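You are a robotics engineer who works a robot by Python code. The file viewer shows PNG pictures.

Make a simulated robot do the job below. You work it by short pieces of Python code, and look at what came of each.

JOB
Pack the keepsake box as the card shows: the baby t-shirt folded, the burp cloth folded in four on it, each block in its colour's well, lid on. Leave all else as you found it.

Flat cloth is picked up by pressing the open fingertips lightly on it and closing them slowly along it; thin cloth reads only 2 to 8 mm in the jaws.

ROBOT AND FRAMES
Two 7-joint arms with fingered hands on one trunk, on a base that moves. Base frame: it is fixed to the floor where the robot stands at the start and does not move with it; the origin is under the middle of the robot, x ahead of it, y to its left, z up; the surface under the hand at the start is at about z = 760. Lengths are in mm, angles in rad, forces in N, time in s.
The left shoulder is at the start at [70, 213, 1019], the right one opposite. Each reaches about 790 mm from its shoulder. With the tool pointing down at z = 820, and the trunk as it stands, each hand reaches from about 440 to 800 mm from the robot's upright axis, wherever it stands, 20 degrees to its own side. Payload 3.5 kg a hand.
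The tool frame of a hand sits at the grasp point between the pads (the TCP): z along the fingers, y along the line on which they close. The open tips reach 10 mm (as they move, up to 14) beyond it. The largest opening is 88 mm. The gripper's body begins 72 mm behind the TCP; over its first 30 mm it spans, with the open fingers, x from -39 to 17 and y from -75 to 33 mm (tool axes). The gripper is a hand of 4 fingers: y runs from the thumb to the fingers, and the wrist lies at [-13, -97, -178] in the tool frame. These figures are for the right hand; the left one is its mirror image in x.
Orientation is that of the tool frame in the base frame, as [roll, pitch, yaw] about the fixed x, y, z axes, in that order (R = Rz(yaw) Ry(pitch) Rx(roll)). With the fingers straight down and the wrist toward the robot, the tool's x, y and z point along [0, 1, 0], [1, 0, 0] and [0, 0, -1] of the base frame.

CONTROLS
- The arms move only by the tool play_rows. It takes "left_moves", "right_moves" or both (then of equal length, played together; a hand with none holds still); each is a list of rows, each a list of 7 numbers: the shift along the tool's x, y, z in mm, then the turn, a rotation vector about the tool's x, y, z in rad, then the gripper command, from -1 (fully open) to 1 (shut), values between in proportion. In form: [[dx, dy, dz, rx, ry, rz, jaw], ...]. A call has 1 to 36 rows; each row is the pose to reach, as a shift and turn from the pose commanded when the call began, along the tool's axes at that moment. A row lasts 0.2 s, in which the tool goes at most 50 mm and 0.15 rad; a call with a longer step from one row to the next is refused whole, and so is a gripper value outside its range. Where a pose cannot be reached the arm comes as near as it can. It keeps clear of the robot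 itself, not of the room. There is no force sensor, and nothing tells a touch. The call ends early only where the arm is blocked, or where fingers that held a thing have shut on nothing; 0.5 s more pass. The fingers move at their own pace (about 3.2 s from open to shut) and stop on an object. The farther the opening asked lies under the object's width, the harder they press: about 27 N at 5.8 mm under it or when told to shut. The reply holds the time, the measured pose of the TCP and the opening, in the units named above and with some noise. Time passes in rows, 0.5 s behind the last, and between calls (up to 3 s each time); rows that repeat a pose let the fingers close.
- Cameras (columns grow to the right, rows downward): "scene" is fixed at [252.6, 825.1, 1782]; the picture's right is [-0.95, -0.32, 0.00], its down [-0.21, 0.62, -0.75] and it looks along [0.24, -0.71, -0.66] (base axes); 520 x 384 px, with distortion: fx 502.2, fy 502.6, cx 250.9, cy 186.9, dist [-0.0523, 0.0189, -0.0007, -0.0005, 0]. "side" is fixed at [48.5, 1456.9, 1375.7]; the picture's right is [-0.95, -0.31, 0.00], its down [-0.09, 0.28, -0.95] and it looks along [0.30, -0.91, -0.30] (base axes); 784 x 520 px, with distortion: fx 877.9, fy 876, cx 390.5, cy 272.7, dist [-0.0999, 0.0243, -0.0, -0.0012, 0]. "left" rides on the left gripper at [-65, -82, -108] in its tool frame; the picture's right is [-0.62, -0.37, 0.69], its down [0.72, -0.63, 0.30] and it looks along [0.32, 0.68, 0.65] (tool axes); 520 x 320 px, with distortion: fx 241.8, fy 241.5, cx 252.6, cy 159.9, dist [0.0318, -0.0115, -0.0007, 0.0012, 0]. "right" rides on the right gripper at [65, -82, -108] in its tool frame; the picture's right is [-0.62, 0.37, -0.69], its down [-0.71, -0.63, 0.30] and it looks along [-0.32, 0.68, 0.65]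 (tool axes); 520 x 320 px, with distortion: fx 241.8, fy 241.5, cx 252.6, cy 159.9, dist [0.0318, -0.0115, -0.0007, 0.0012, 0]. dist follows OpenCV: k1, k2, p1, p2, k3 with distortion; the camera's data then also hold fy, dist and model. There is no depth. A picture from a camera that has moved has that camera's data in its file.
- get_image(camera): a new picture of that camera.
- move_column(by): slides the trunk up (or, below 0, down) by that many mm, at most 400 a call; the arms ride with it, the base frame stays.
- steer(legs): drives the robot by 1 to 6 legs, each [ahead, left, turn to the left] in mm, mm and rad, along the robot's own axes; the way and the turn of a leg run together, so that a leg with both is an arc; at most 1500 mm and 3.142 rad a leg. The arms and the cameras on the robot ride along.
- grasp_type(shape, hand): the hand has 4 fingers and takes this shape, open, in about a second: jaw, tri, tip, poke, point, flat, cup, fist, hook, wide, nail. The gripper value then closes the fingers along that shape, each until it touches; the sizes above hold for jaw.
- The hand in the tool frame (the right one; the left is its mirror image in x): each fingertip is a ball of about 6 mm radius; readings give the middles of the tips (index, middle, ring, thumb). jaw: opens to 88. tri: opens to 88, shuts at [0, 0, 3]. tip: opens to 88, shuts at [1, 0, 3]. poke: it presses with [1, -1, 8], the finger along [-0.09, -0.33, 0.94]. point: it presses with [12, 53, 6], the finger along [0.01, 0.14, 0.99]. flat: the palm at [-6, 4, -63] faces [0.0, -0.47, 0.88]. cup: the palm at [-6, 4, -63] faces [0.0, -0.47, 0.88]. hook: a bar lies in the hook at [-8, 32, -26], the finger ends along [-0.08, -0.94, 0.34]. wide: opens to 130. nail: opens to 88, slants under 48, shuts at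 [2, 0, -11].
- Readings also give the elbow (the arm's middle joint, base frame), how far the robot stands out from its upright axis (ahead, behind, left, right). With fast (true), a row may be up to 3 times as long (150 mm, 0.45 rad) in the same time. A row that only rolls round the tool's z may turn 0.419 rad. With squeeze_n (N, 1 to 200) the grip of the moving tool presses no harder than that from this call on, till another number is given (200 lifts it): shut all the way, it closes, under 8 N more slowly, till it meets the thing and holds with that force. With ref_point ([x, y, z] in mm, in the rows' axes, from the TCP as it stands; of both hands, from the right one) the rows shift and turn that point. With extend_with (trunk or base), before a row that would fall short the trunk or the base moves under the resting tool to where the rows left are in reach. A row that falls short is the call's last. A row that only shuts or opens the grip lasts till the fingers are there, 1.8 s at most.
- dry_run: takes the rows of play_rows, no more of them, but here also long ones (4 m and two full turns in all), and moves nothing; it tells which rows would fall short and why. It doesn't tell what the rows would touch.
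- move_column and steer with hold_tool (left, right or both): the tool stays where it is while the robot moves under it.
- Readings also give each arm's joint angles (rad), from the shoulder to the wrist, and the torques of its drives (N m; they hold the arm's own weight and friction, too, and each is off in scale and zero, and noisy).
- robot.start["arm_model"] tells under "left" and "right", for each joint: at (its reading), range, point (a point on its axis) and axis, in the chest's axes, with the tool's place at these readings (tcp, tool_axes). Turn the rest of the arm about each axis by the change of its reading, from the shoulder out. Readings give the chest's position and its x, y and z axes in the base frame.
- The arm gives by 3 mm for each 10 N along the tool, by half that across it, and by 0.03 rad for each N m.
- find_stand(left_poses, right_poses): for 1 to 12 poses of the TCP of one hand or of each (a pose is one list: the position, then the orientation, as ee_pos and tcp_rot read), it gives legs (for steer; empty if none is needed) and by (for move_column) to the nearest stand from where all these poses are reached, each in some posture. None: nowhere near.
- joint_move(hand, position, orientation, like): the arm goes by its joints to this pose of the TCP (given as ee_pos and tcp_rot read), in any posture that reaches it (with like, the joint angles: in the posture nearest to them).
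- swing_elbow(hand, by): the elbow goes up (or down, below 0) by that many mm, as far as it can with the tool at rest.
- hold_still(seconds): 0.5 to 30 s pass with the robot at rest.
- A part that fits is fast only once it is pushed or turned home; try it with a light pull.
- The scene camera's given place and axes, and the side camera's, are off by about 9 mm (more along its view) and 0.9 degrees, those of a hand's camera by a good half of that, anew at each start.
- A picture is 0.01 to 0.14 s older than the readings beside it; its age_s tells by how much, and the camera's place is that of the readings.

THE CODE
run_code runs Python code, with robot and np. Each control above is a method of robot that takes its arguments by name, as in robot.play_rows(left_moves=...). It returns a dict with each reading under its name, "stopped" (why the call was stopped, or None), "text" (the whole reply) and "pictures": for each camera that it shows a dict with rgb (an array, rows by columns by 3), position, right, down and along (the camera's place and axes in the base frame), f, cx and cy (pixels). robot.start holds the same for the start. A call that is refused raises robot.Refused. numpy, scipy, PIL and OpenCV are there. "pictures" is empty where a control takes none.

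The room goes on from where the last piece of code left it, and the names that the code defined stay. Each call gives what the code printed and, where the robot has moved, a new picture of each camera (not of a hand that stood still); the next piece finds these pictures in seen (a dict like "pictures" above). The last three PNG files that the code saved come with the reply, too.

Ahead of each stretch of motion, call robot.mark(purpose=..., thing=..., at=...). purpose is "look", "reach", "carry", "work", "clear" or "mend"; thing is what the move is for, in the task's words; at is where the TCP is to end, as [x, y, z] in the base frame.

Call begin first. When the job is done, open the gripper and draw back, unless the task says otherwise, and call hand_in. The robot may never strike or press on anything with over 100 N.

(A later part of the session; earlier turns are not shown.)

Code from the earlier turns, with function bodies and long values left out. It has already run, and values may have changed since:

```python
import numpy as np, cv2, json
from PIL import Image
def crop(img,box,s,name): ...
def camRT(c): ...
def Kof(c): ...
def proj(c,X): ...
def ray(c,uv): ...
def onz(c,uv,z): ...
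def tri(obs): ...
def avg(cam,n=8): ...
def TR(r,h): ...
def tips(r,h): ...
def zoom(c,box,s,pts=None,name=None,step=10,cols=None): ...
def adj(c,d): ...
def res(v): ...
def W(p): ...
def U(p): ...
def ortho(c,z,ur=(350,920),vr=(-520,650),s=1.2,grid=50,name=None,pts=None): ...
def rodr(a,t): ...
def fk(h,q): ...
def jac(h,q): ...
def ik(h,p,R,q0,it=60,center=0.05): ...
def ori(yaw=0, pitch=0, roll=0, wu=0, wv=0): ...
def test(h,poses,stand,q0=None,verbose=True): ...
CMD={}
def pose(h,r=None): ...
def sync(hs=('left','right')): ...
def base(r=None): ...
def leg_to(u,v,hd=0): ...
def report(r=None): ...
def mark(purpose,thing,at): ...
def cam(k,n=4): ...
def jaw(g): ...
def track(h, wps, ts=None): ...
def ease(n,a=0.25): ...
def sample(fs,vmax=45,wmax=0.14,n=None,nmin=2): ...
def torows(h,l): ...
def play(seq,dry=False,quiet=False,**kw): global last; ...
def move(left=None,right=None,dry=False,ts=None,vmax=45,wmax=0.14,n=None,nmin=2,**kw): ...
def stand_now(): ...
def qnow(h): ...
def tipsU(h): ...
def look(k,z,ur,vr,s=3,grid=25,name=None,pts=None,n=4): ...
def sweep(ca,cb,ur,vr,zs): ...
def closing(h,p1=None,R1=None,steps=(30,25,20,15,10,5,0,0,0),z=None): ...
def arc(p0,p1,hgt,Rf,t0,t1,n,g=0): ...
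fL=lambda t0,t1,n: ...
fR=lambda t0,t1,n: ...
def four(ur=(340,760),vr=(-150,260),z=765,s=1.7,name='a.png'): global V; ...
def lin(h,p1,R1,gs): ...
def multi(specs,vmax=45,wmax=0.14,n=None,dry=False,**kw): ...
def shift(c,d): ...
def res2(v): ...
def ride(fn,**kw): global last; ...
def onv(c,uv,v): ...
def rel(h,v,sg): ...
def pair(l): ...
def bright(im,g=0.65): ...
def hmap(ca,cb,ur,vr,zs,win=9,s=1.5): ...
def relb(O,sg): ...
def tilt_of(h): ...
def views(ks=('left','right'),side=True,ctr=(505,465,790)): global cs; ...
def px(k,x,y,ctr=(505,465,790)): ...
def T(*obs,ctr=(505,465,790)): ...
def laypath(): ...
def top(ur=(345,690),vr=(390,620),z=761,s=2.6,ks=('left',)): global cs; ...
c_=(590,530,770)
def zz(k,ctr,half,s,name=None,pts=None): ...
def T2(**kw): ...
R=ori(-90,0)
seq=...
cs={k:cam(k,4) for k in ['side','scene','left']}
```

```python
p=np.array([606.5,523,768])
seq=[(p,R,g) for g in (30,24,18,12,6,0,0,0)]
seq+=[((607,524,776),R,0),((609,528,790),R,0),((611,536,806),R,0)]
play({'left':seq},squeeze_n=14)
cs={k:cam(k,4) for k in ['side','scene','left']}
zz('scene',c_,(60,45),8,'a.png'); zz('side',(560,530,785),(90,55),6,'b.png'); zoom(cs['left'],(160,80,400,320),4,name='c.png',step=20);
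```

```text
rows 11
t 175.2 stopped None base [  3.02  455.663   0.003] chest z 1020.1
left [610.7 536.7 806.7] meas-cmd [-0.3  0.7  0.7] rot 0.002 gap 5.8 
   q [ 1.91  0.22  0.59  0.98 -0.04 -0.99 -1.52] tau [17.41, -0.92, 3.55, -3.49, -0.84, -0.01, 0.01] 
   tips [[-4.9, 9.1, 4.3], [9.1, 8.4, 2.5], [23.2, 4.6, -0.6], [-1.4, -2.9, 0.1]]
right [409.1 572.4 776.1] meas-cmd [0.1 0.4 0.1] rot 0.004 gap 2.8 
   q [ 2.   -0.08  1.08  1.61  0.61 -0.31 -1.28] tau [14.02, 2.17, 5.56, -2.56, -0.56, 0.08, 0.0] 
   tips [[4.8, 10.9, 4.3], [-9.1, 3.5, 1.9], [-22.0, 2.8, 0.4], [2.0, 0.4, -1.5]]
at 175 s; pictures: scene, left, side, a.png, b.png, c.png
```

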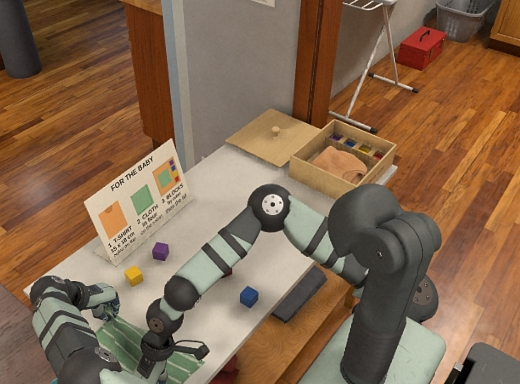

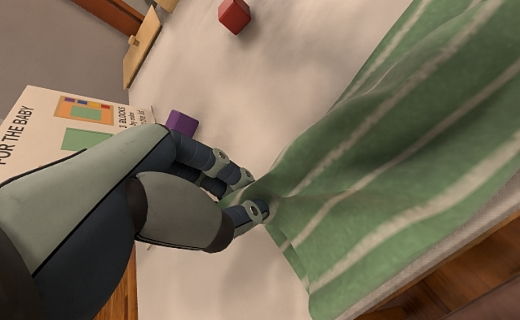

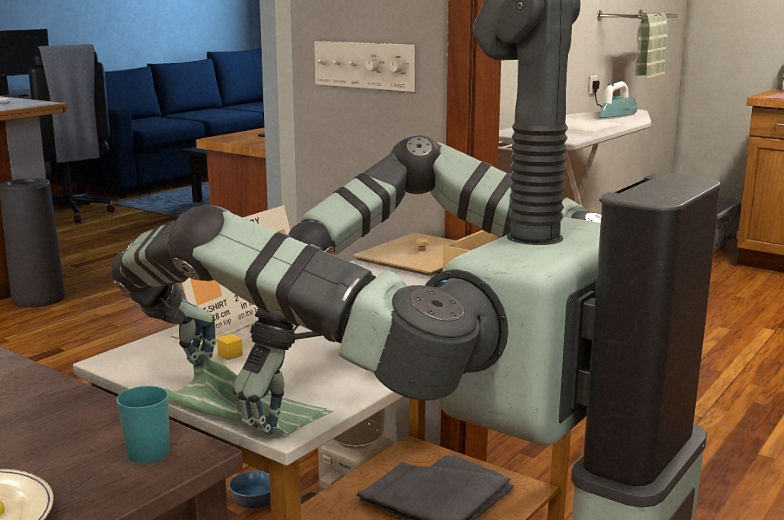

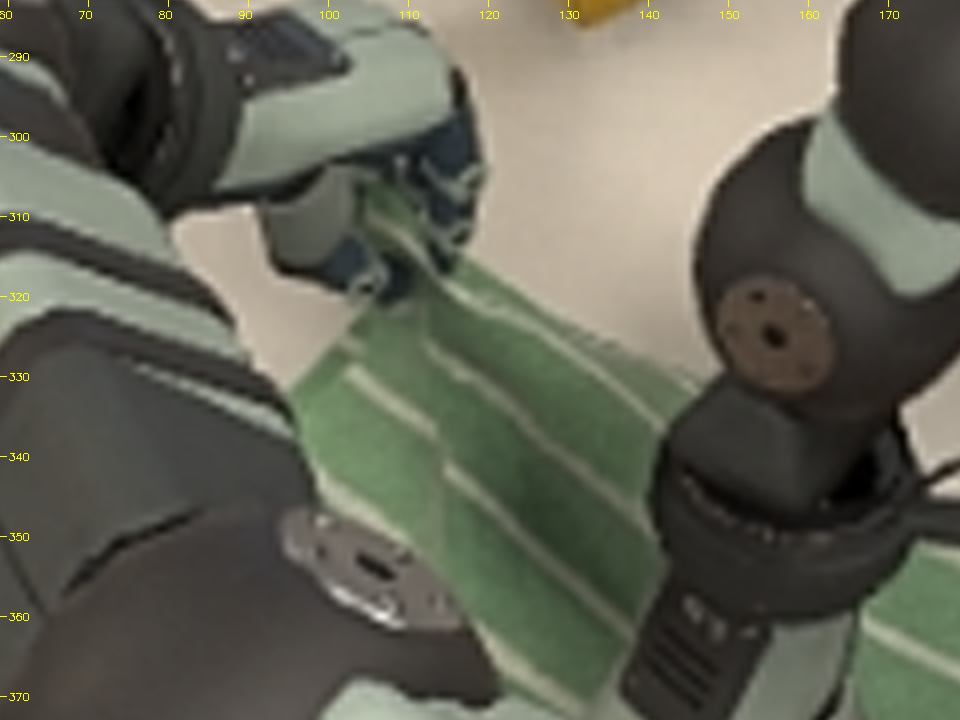

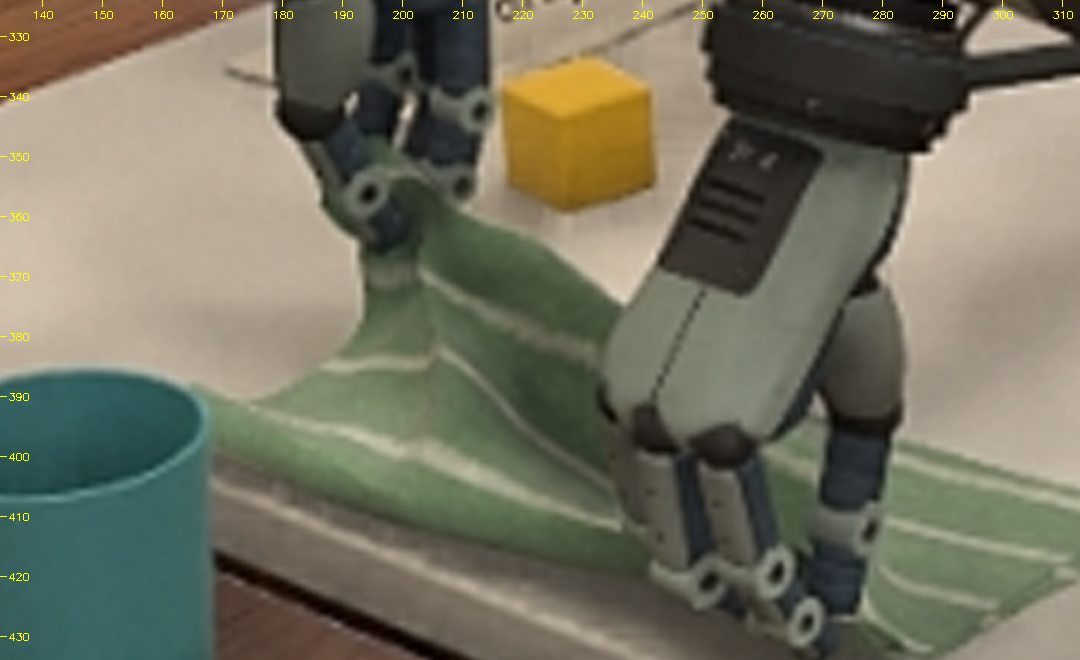

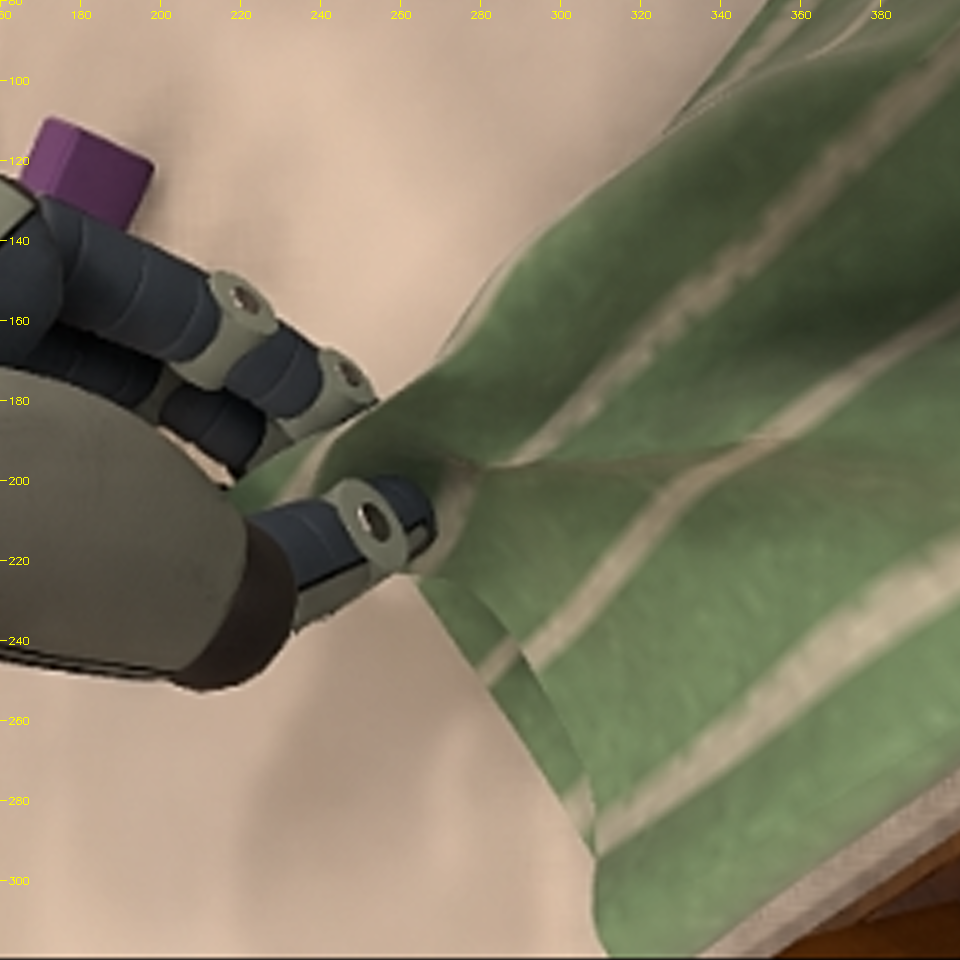

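```python
ortho(cs['left'],758,(540,670),(480,640),6,10,name='c.png',pts=[t[:2] for t in tipsU('left')])
a=ortho(cs['scene'],761,(345,690),(390,620),2.6,20); b=ortho(cs['side'],761,(345,690),(390,620),2.6,20)
Image.fromarray(np.hstack([a,b])).save('b.png')
```

```text
at 175 s; pictures: c.png, b.png
```

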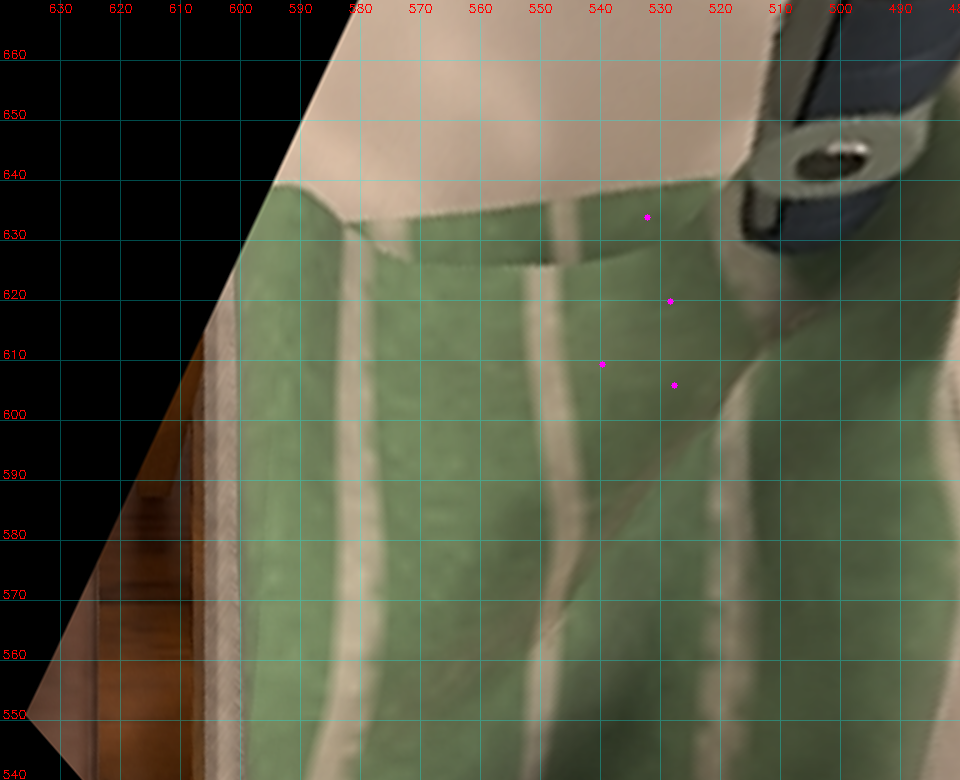

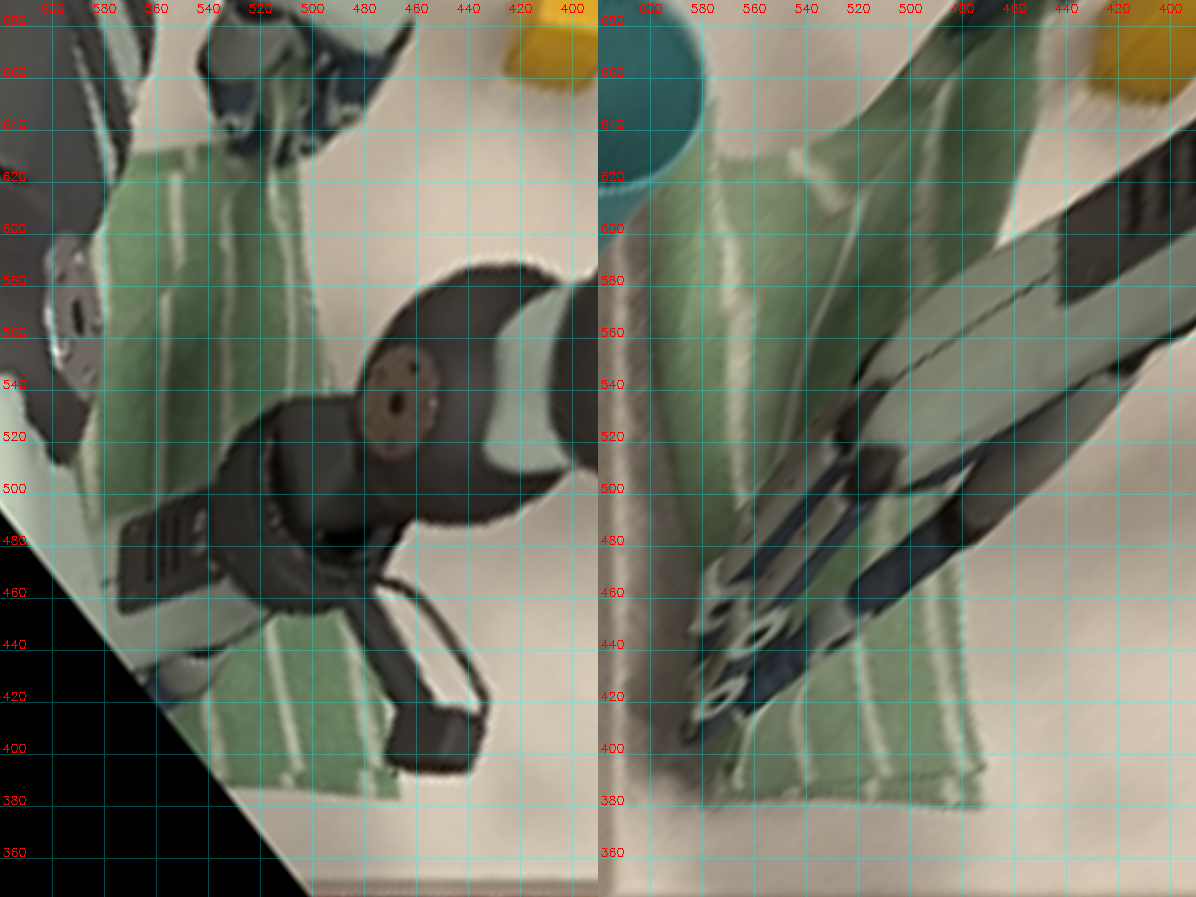

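```python
mark('mend','burp cloth',(617,566,773))
seq=[((613,552,810),R,0),((615,568,808),R,0),((616,574,798),R,0),((617,571,785),R,0),((617,567,774),R,0)]
play({'left':seq})
cs={k:cam(k,4) for k in ['side','scene','left']}
ortho(cs['left'],758,(540,670),(480,640),6,10,name='c.png',pts=[t[:2] for t in tipsU('left')])
a=ortho(cs['scene'],761,(345,690),(420,650),2.6,20); b=ortho(cs['side'],761,(345,690),(420,650),2.6,20)
Image.fromarray(np.hstack([a,b])).save('a.png'); zz('side',(560,550,775),(90,55),6,'b.png');
```

```text
rows 5
t 176.8 stopped None base [  3.114 455.695   0.003] chest z 1020.1
left [616.5 567.6 774. ] meas-cmd [-0.5  0.6 -0. ] rot 0.001 gap 3.9 
   q [ 1.82  0.25  0.56  0.9  -0.09 -1.01 -1.57] tau [16.98, -0.84, 3.06, -3.31, -0.86, 0.08, -0.05] 
   tips [[-4.9, 9.1, 4.3], [9.3, 6.8, 2.8], [22.1, 2.4, -0.1], [-3.1, -3.0, 0.8]]
right [409.  572.4 776.1] meas-cmd [0.  0.4 0.1] rot 0.004 gap 2.8 
   q [ 2.   -0.08  1.08  1.61  0.61 -0.31 -1.28] tau [14.43, 2.33, 5.59, -2.35, -0.6, 0.1, 0.04] 
   tips [[4.8, 10.9, 4.3], [-9.1, 3.5, 1.9], [-22.0, 2.8, 0.4], [2.0, 0.4, -1.5]]
at 177 s; pictures: scene, left, side, c.png, a.png, b.png
```

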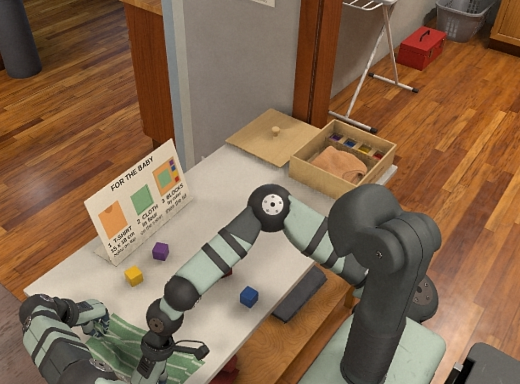

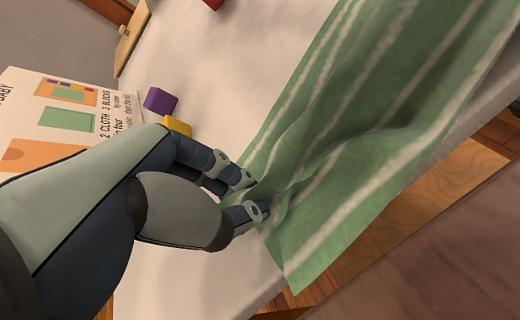

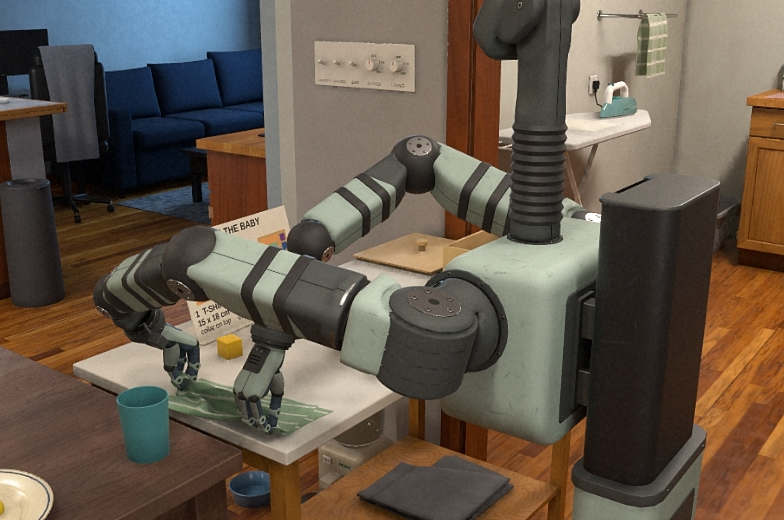

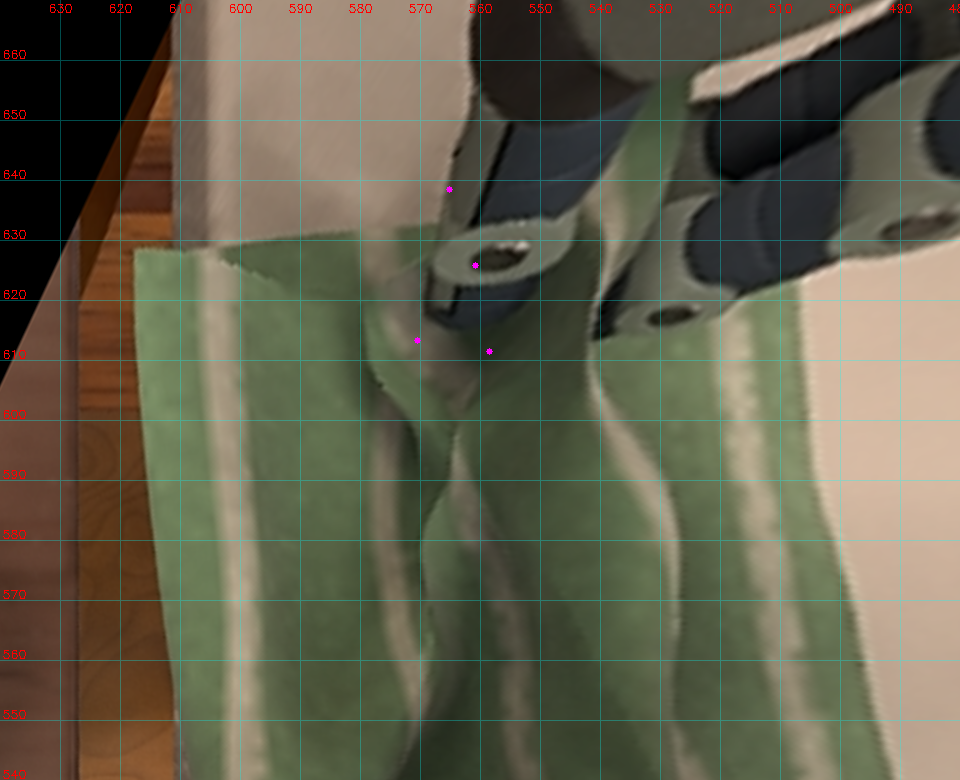

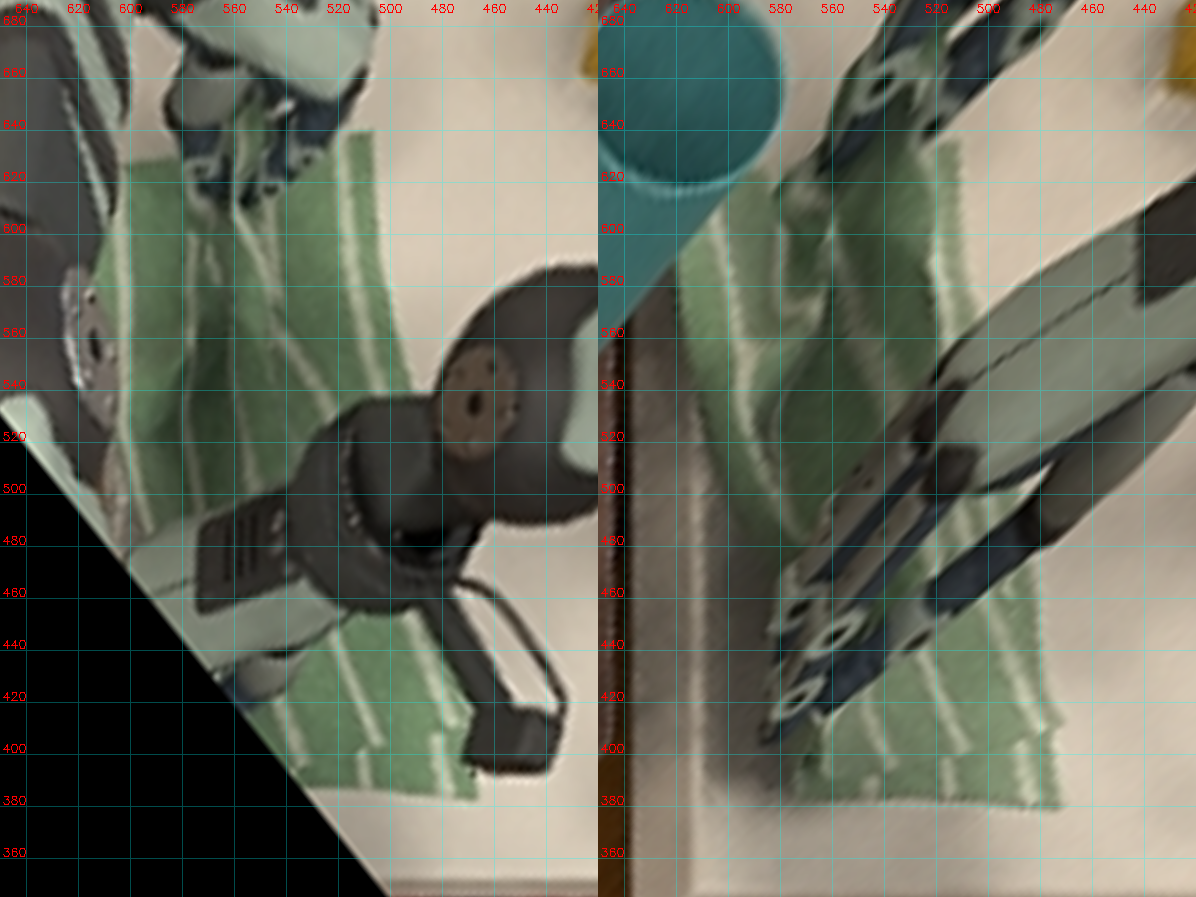

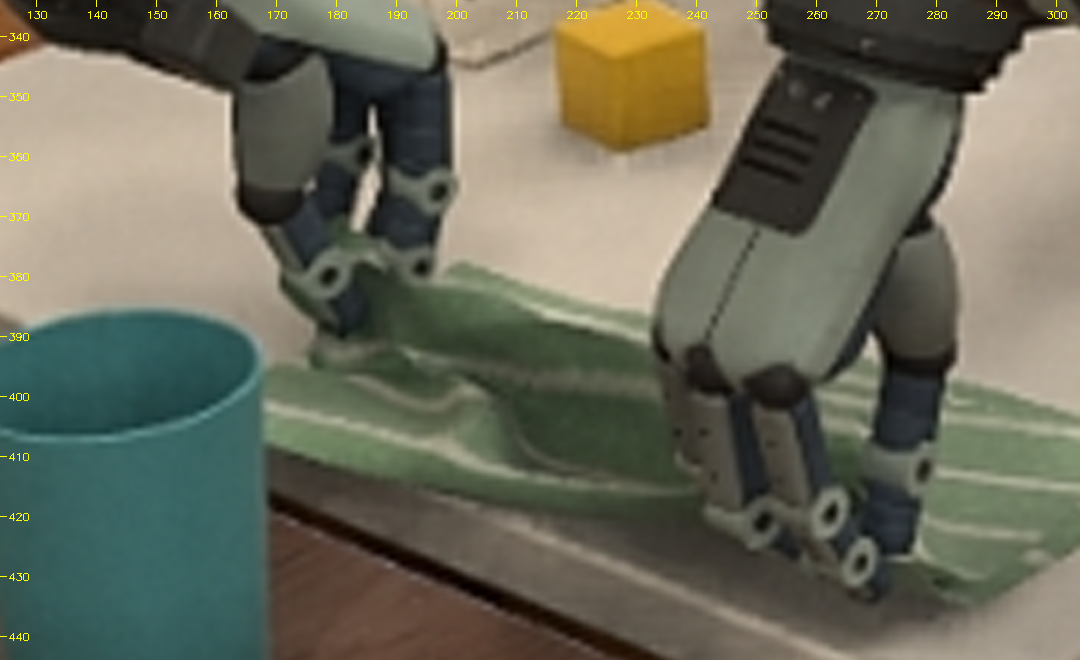

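```python
mark('mend','burp cloth',(612,524,766))
seq=[((617,567,765),R,0),((616.5,556,765),ori(-93,0),0),((615,540,765),ori(-97,0),0),((612,524,765),ori(-100,0),0)]
play({'left':seq})
def top2(vr=(420,650)):
    global cs
    cs={k:cam(k,4) for k in ['side','scene','left']}
    p=CMD['left'][0]
    ortho(cs['left'],758,(530,660),(p[1]-75,p[1]+85),6,10,name='c.png',pts=[t[:2] for t in tipsU('left')])
    a=ortho(cs['scene'],761,(345,690),vr,2.6,20); b=ortho(cs['side'],761,(345,690),vr,2.6,20)
    Image.fromarray(np.hstack([a,b])).save('a.png'); zz('side',(540,520,785),(110,60),5,'b.png')
top2((400,630))
```

```text
rows 4
t 178.0 stopped None base [  3.114 455.695   0.003] chest z 1020.1
left [611.9 524.7 766. ] meas-cmd [-0.1  0.7  1. ] rot 0.003 gap 3.9 
   q [ 1.74  0.12  0.57  0.72 -0.13 -1.15 -1.61] tau [16.84, -1.41, 3.12, -3.29, -0.6, -0.03, 0.0] 
   tips [[-4.9, 9.1, 4.3], [9.3, 6.8, 2.8], [22.1, 2.4, -0.1], [-3.1, -3.0, 0.8]]
right [408.8 572.2 776.1] meas-cmd [-0.2  0.2  0.1] rot 0.004 gap 2.8 
   q [ 2.   -0.08  1.08  1.61  0.61 -0.31 -1.28] tau [14.11, 2.42, 5.59, -2.12, -0.58, 0.09, 0.03] 
   tips [[4.8, 10.9, 4.3], [-9.1, 3.5, 1.9], [-22.0, 2.8, 0.4], [2.0, 0.4, -1.5]]
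at 178 s; pictures: scene, left, side, c.png, a.png, b.png
```

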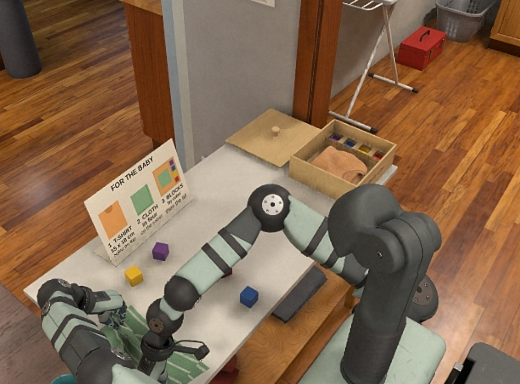

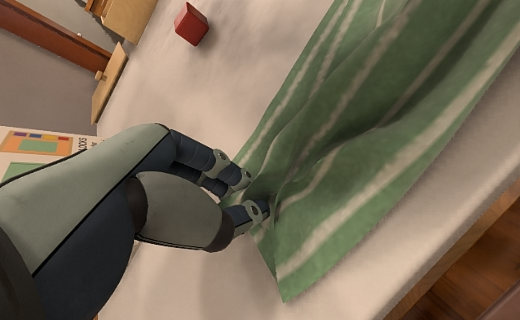

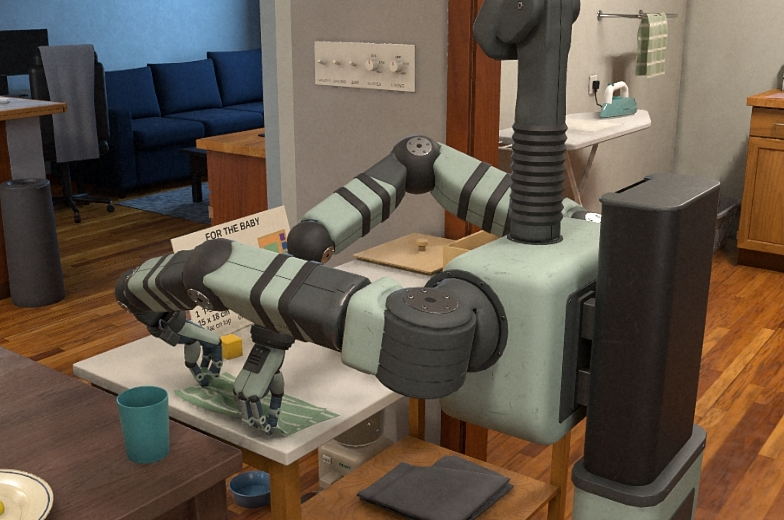

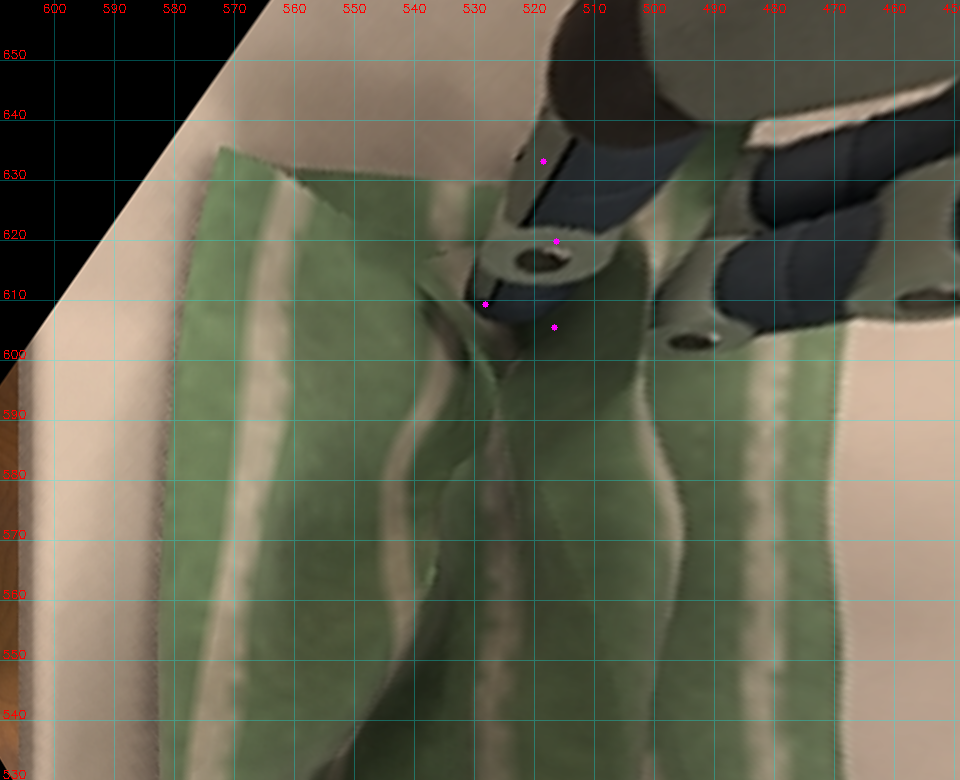

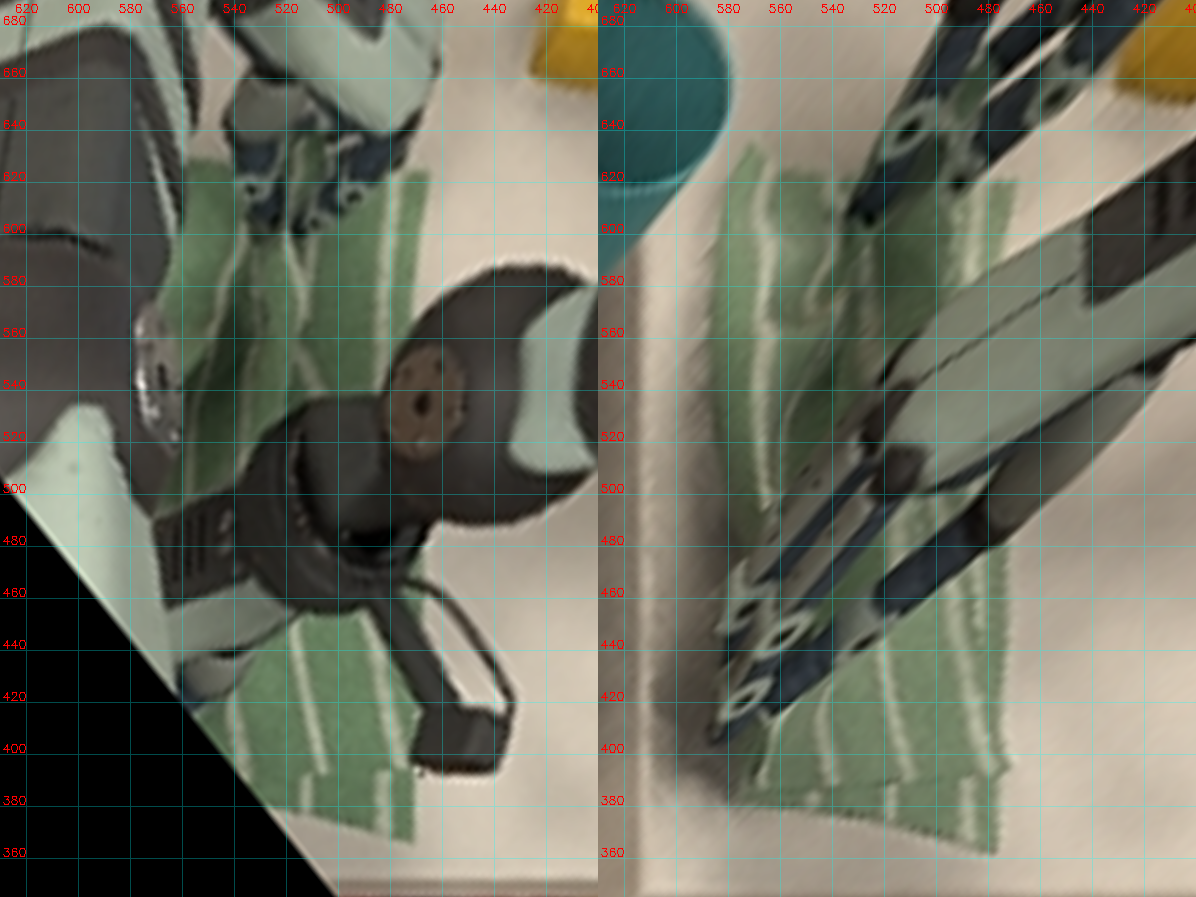

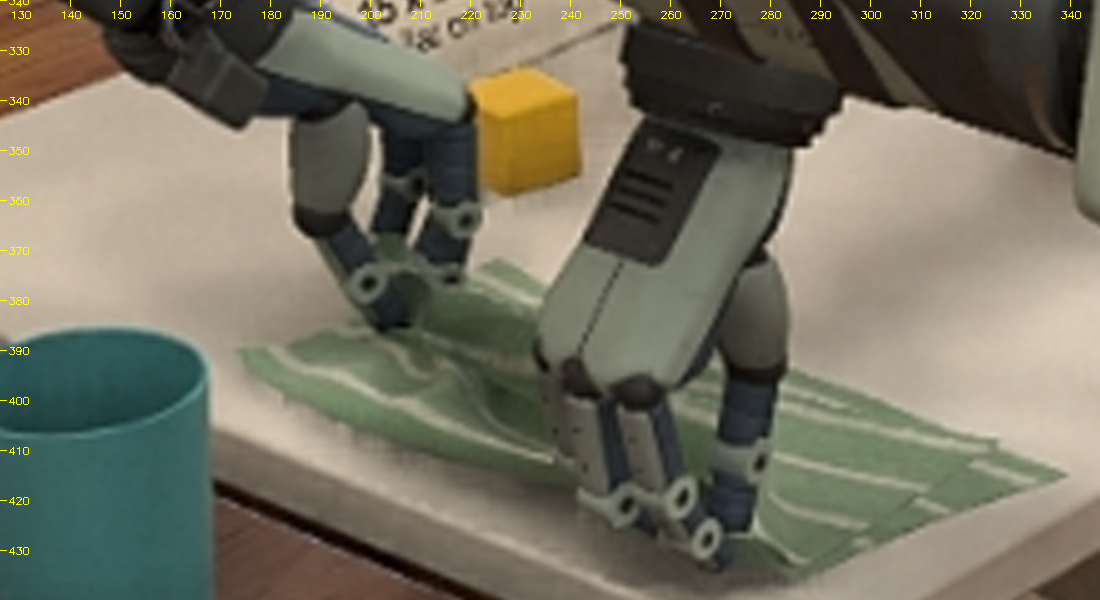

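```python
mark('mend','burp cloth',(620,584,822))
seq=[((613,528,785),ori(-98,0),0),((615,542,806),ori(-96,0),0),((618,563,820),ori(-94,0),0),((620,584,822),ori(-92,0),0)]
play({'left':seq})
top2((400,630))
```

```text
rows 4
t 179.5 stopped None base [  3.02  455.663   0.003] chest z 1020.1
left [619.6 584.8 822. ] meas-cmd [-0.4  0.8 -0. ] rot 0.006 gap 3.9 
   q [ 1.9   0.27  0.54  0.87 -0.12 -1.14 -1.54] tau [17.77, -1.77, 3.03, -4.14, -0.7, 0.03, -0.05] 
   tips [[-4.9, 9.1, 4.3], [9.0, 7.2, 1.9], [22.1, 2.4, -0.1], [-3.1, -3.0, 0.8]]
right [409.1 572.3 776. ] meas-cmd [ 0.1  0.3 -0. ] rot 0.004 gap 2.8 
   q [ 2.   -0.08  1.08  1.61  0.61 -0.31 -1.28] tau [14.26, 2.47, 6.08, -2.19, -0.55, 0.06, 0.05] 
   tips [[4.8, 10.9, 4.3], [-9.1, 3.5, 1.9], [-22.0, 2.8, 0.4], [2.0, 0.4, -1.5]]
at 181 s; pictures: scene, left, side, c.png, a.png, b.png
```

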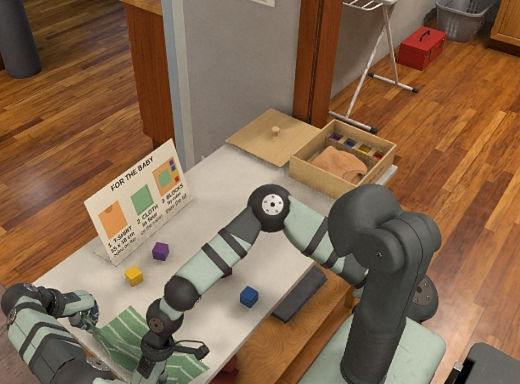

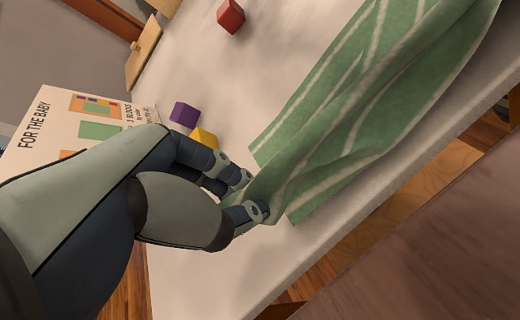

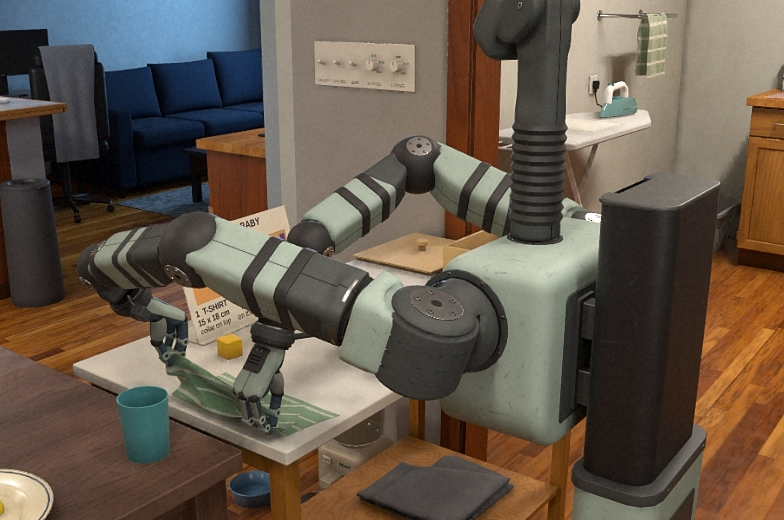

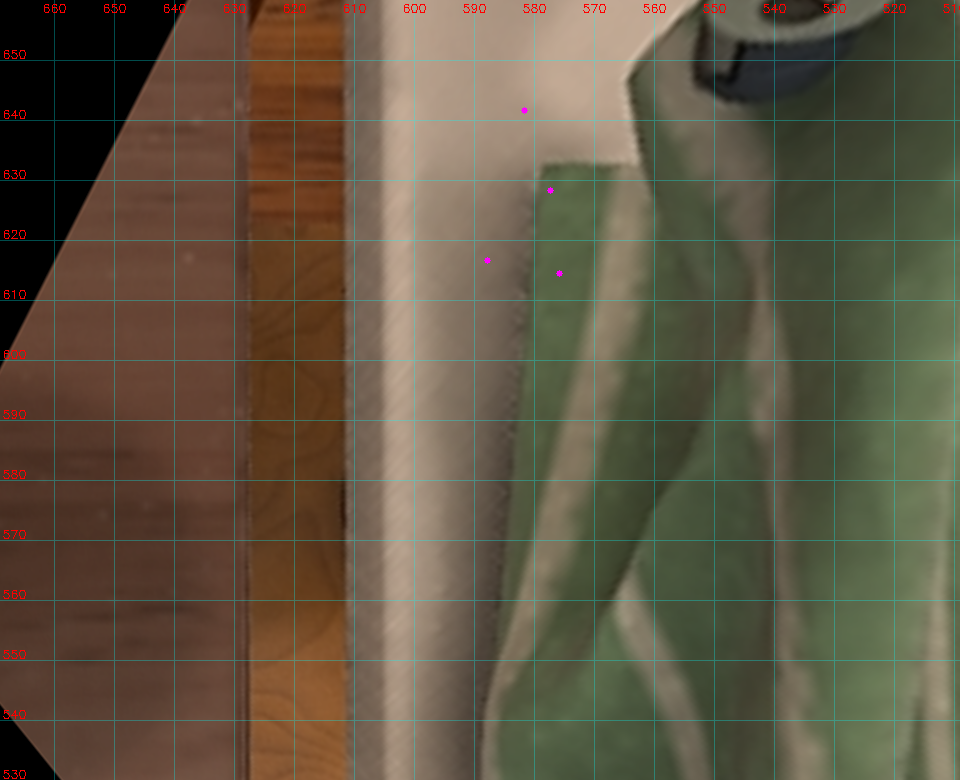

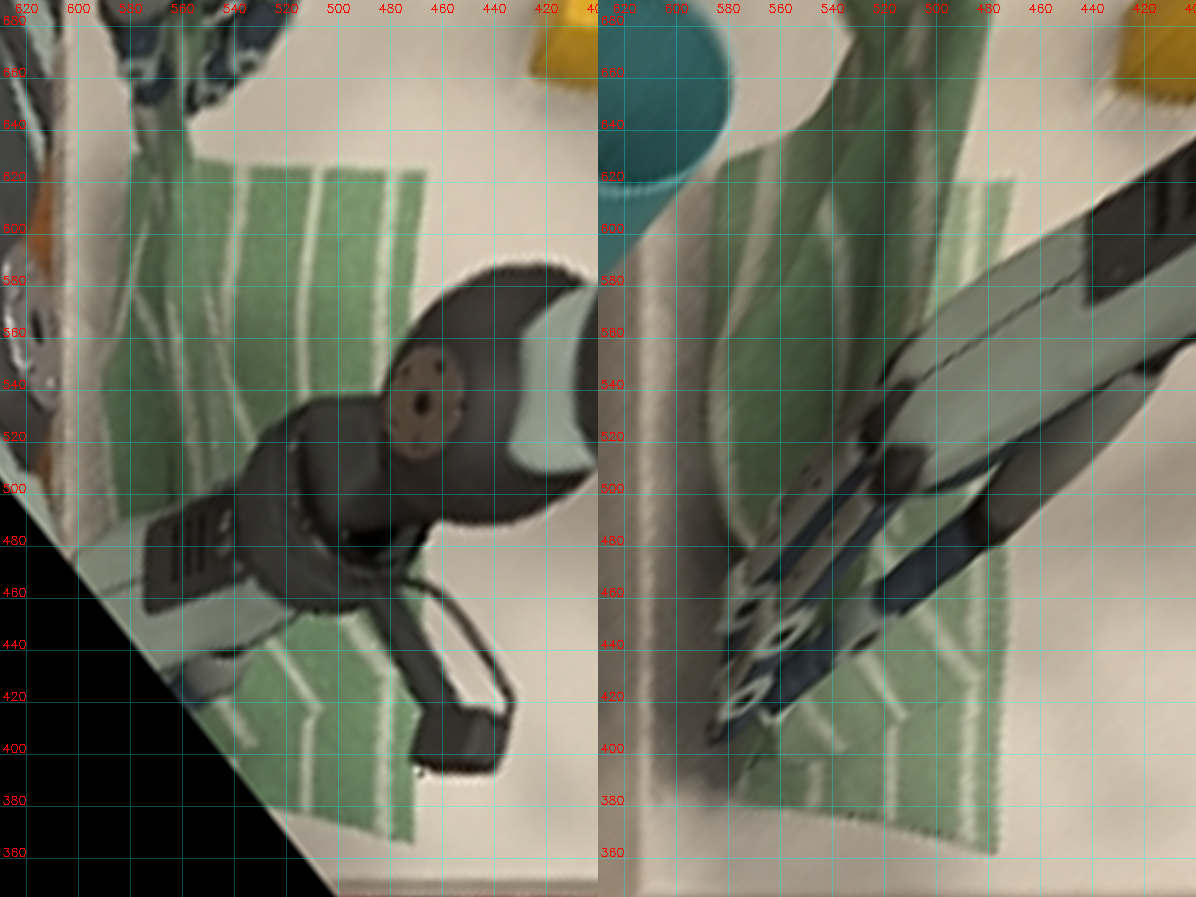

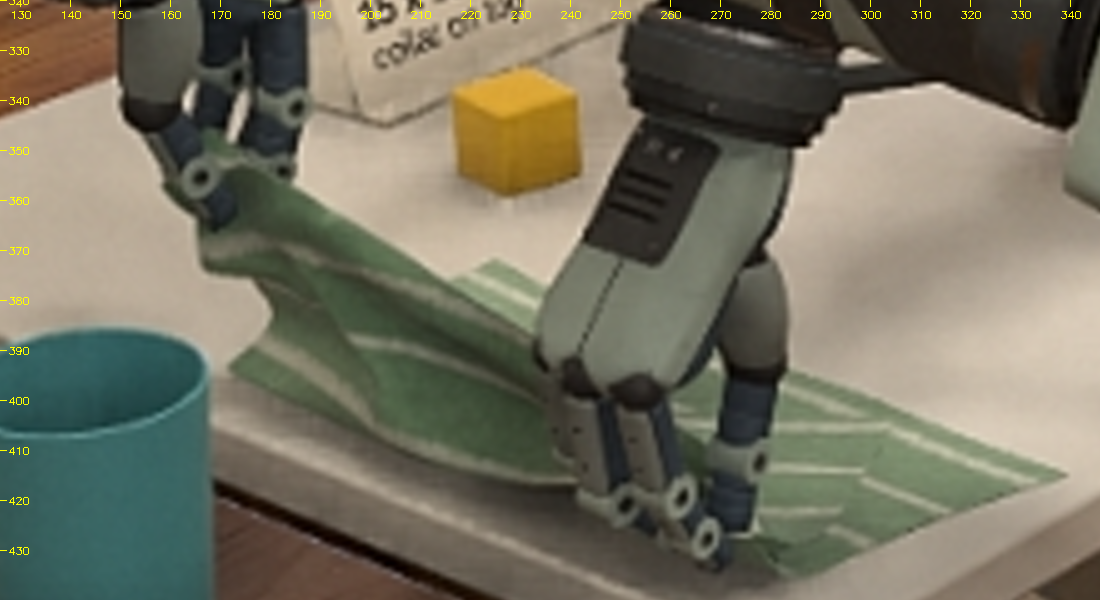

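```python
cs={k:cam(k,10) for k in ['side','scene','left','right']}
zz('side',(610,575,790),(40,35),13,'a.png'); zoom(cs['left'],(240,100,440,260),5,name='b.png',step=10); zoom(cs['right'],(40,120,400,320),3,name='c.png',step=20);
```

```text
at 190 s; pictures: a.png, b.png, c.png
```

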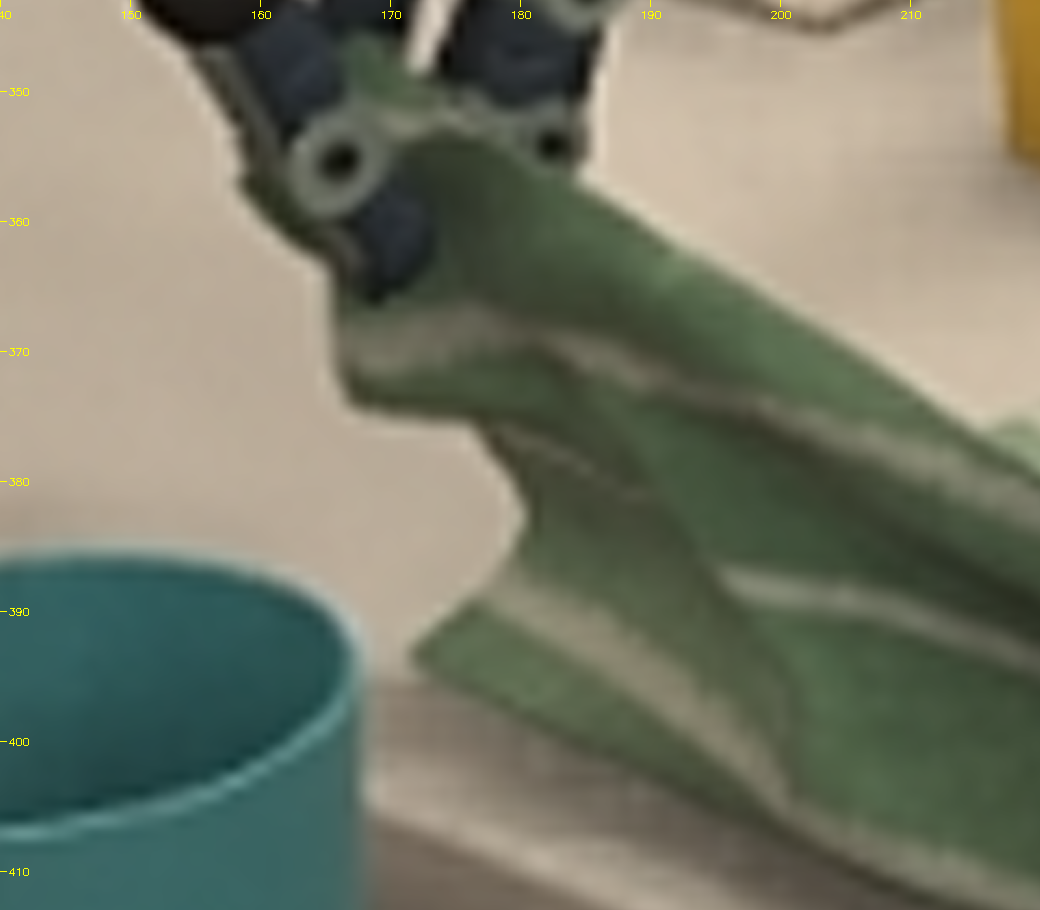

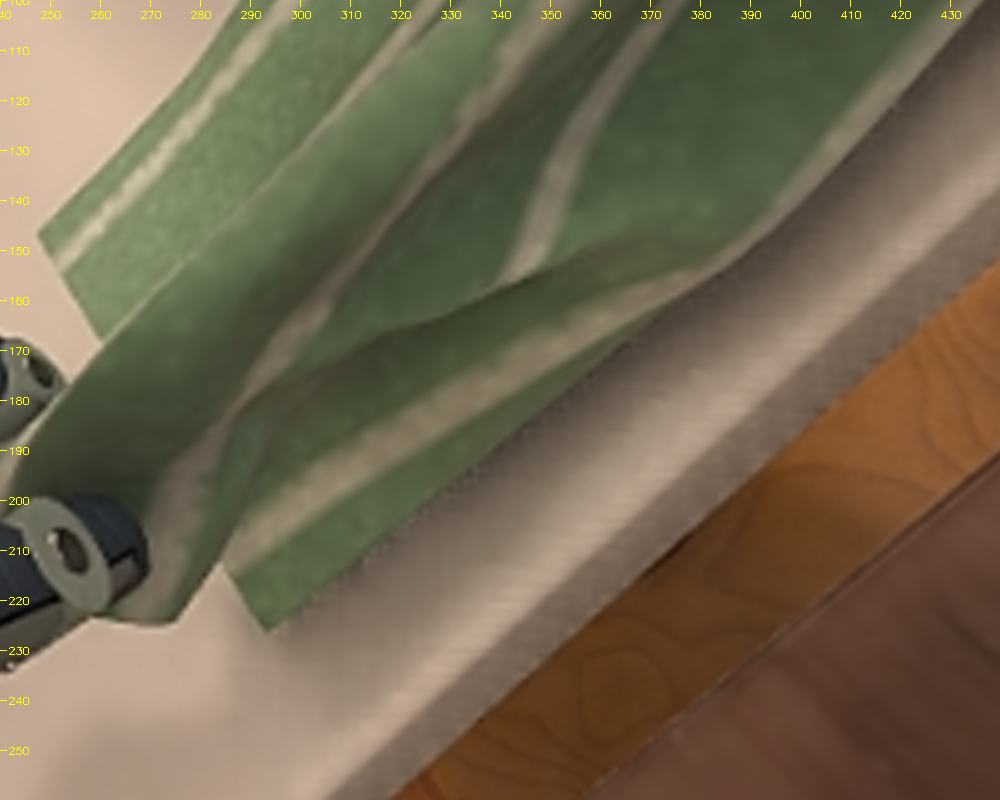

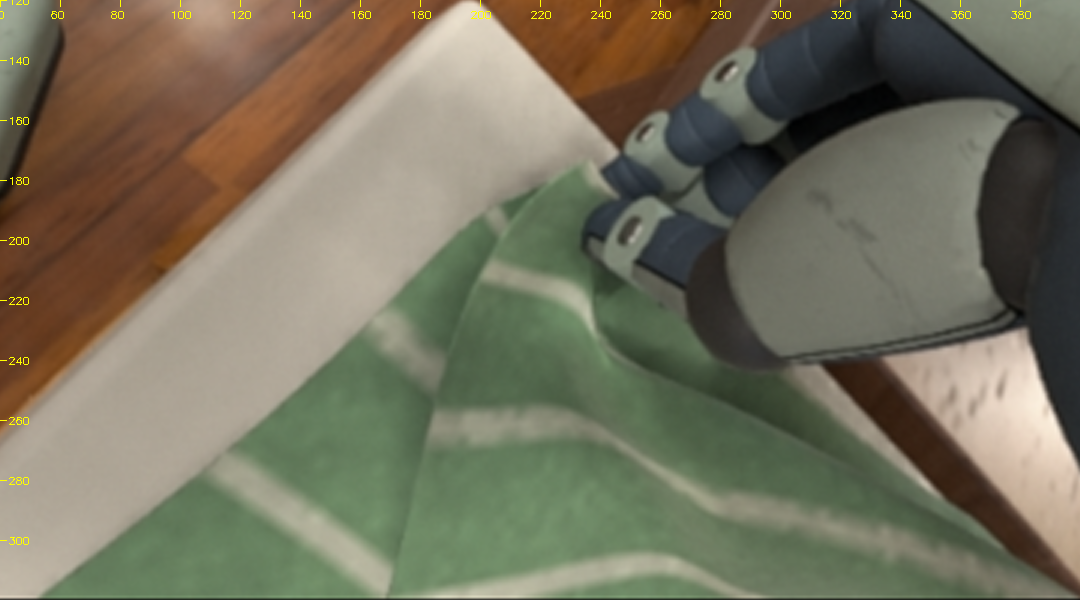

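```python
mark('mend','burp cloth',(618,632,812))
seq=[((620,600,828),ori(-90,0),0),((619,617,824),ori(-89,0),0),((618,632,813),ori(-88,0),0)]
play({'left':seq})
top2((400,660)); zz('side',(570,575,790),(70,45),8,'b.png');
```

```text
rows 3
t 191.7 stopped None base [  3.114 455.695   0.003] chest z 1020.1
left [617.4 632.5 813. ] meas-cmd [-0.6  0.5 -0. ] rot 0.005 gap 3.9 
   q [ 1.92  0.36  0.49  0.93 -0.13 -1.1  -1.56] tau [17.41, -2.2, 3.61, -4.16, -0.73, 0.09, 0.0] 
   tips [[-4.9, 9.1, 4.3], [9.0, 7.2, 1.9], [22.1, 2.4, -0.1], [-3.1, -3.0, 0.8]]
right [409.1 572.3 776.1] meas-cmd [0.1 0.3 0.1] rot 0.004 gap 2.8 
   q [ 2.   -0.08  1.08  1.61  0.61 -0.31 -1.28] tau [14.26, 2.31, 5.76, -2.5, -0.56, -0.02, 0.07] 
   tips [[4.8, 10.9, 4.3], [-9.1, 3.5, 1.9], [-22.0, 2.8, 0.4], [2.0, 0.4, -1.5]]
at 194 s; pictures: scene, left, side, c.png, a.png, b.png
```

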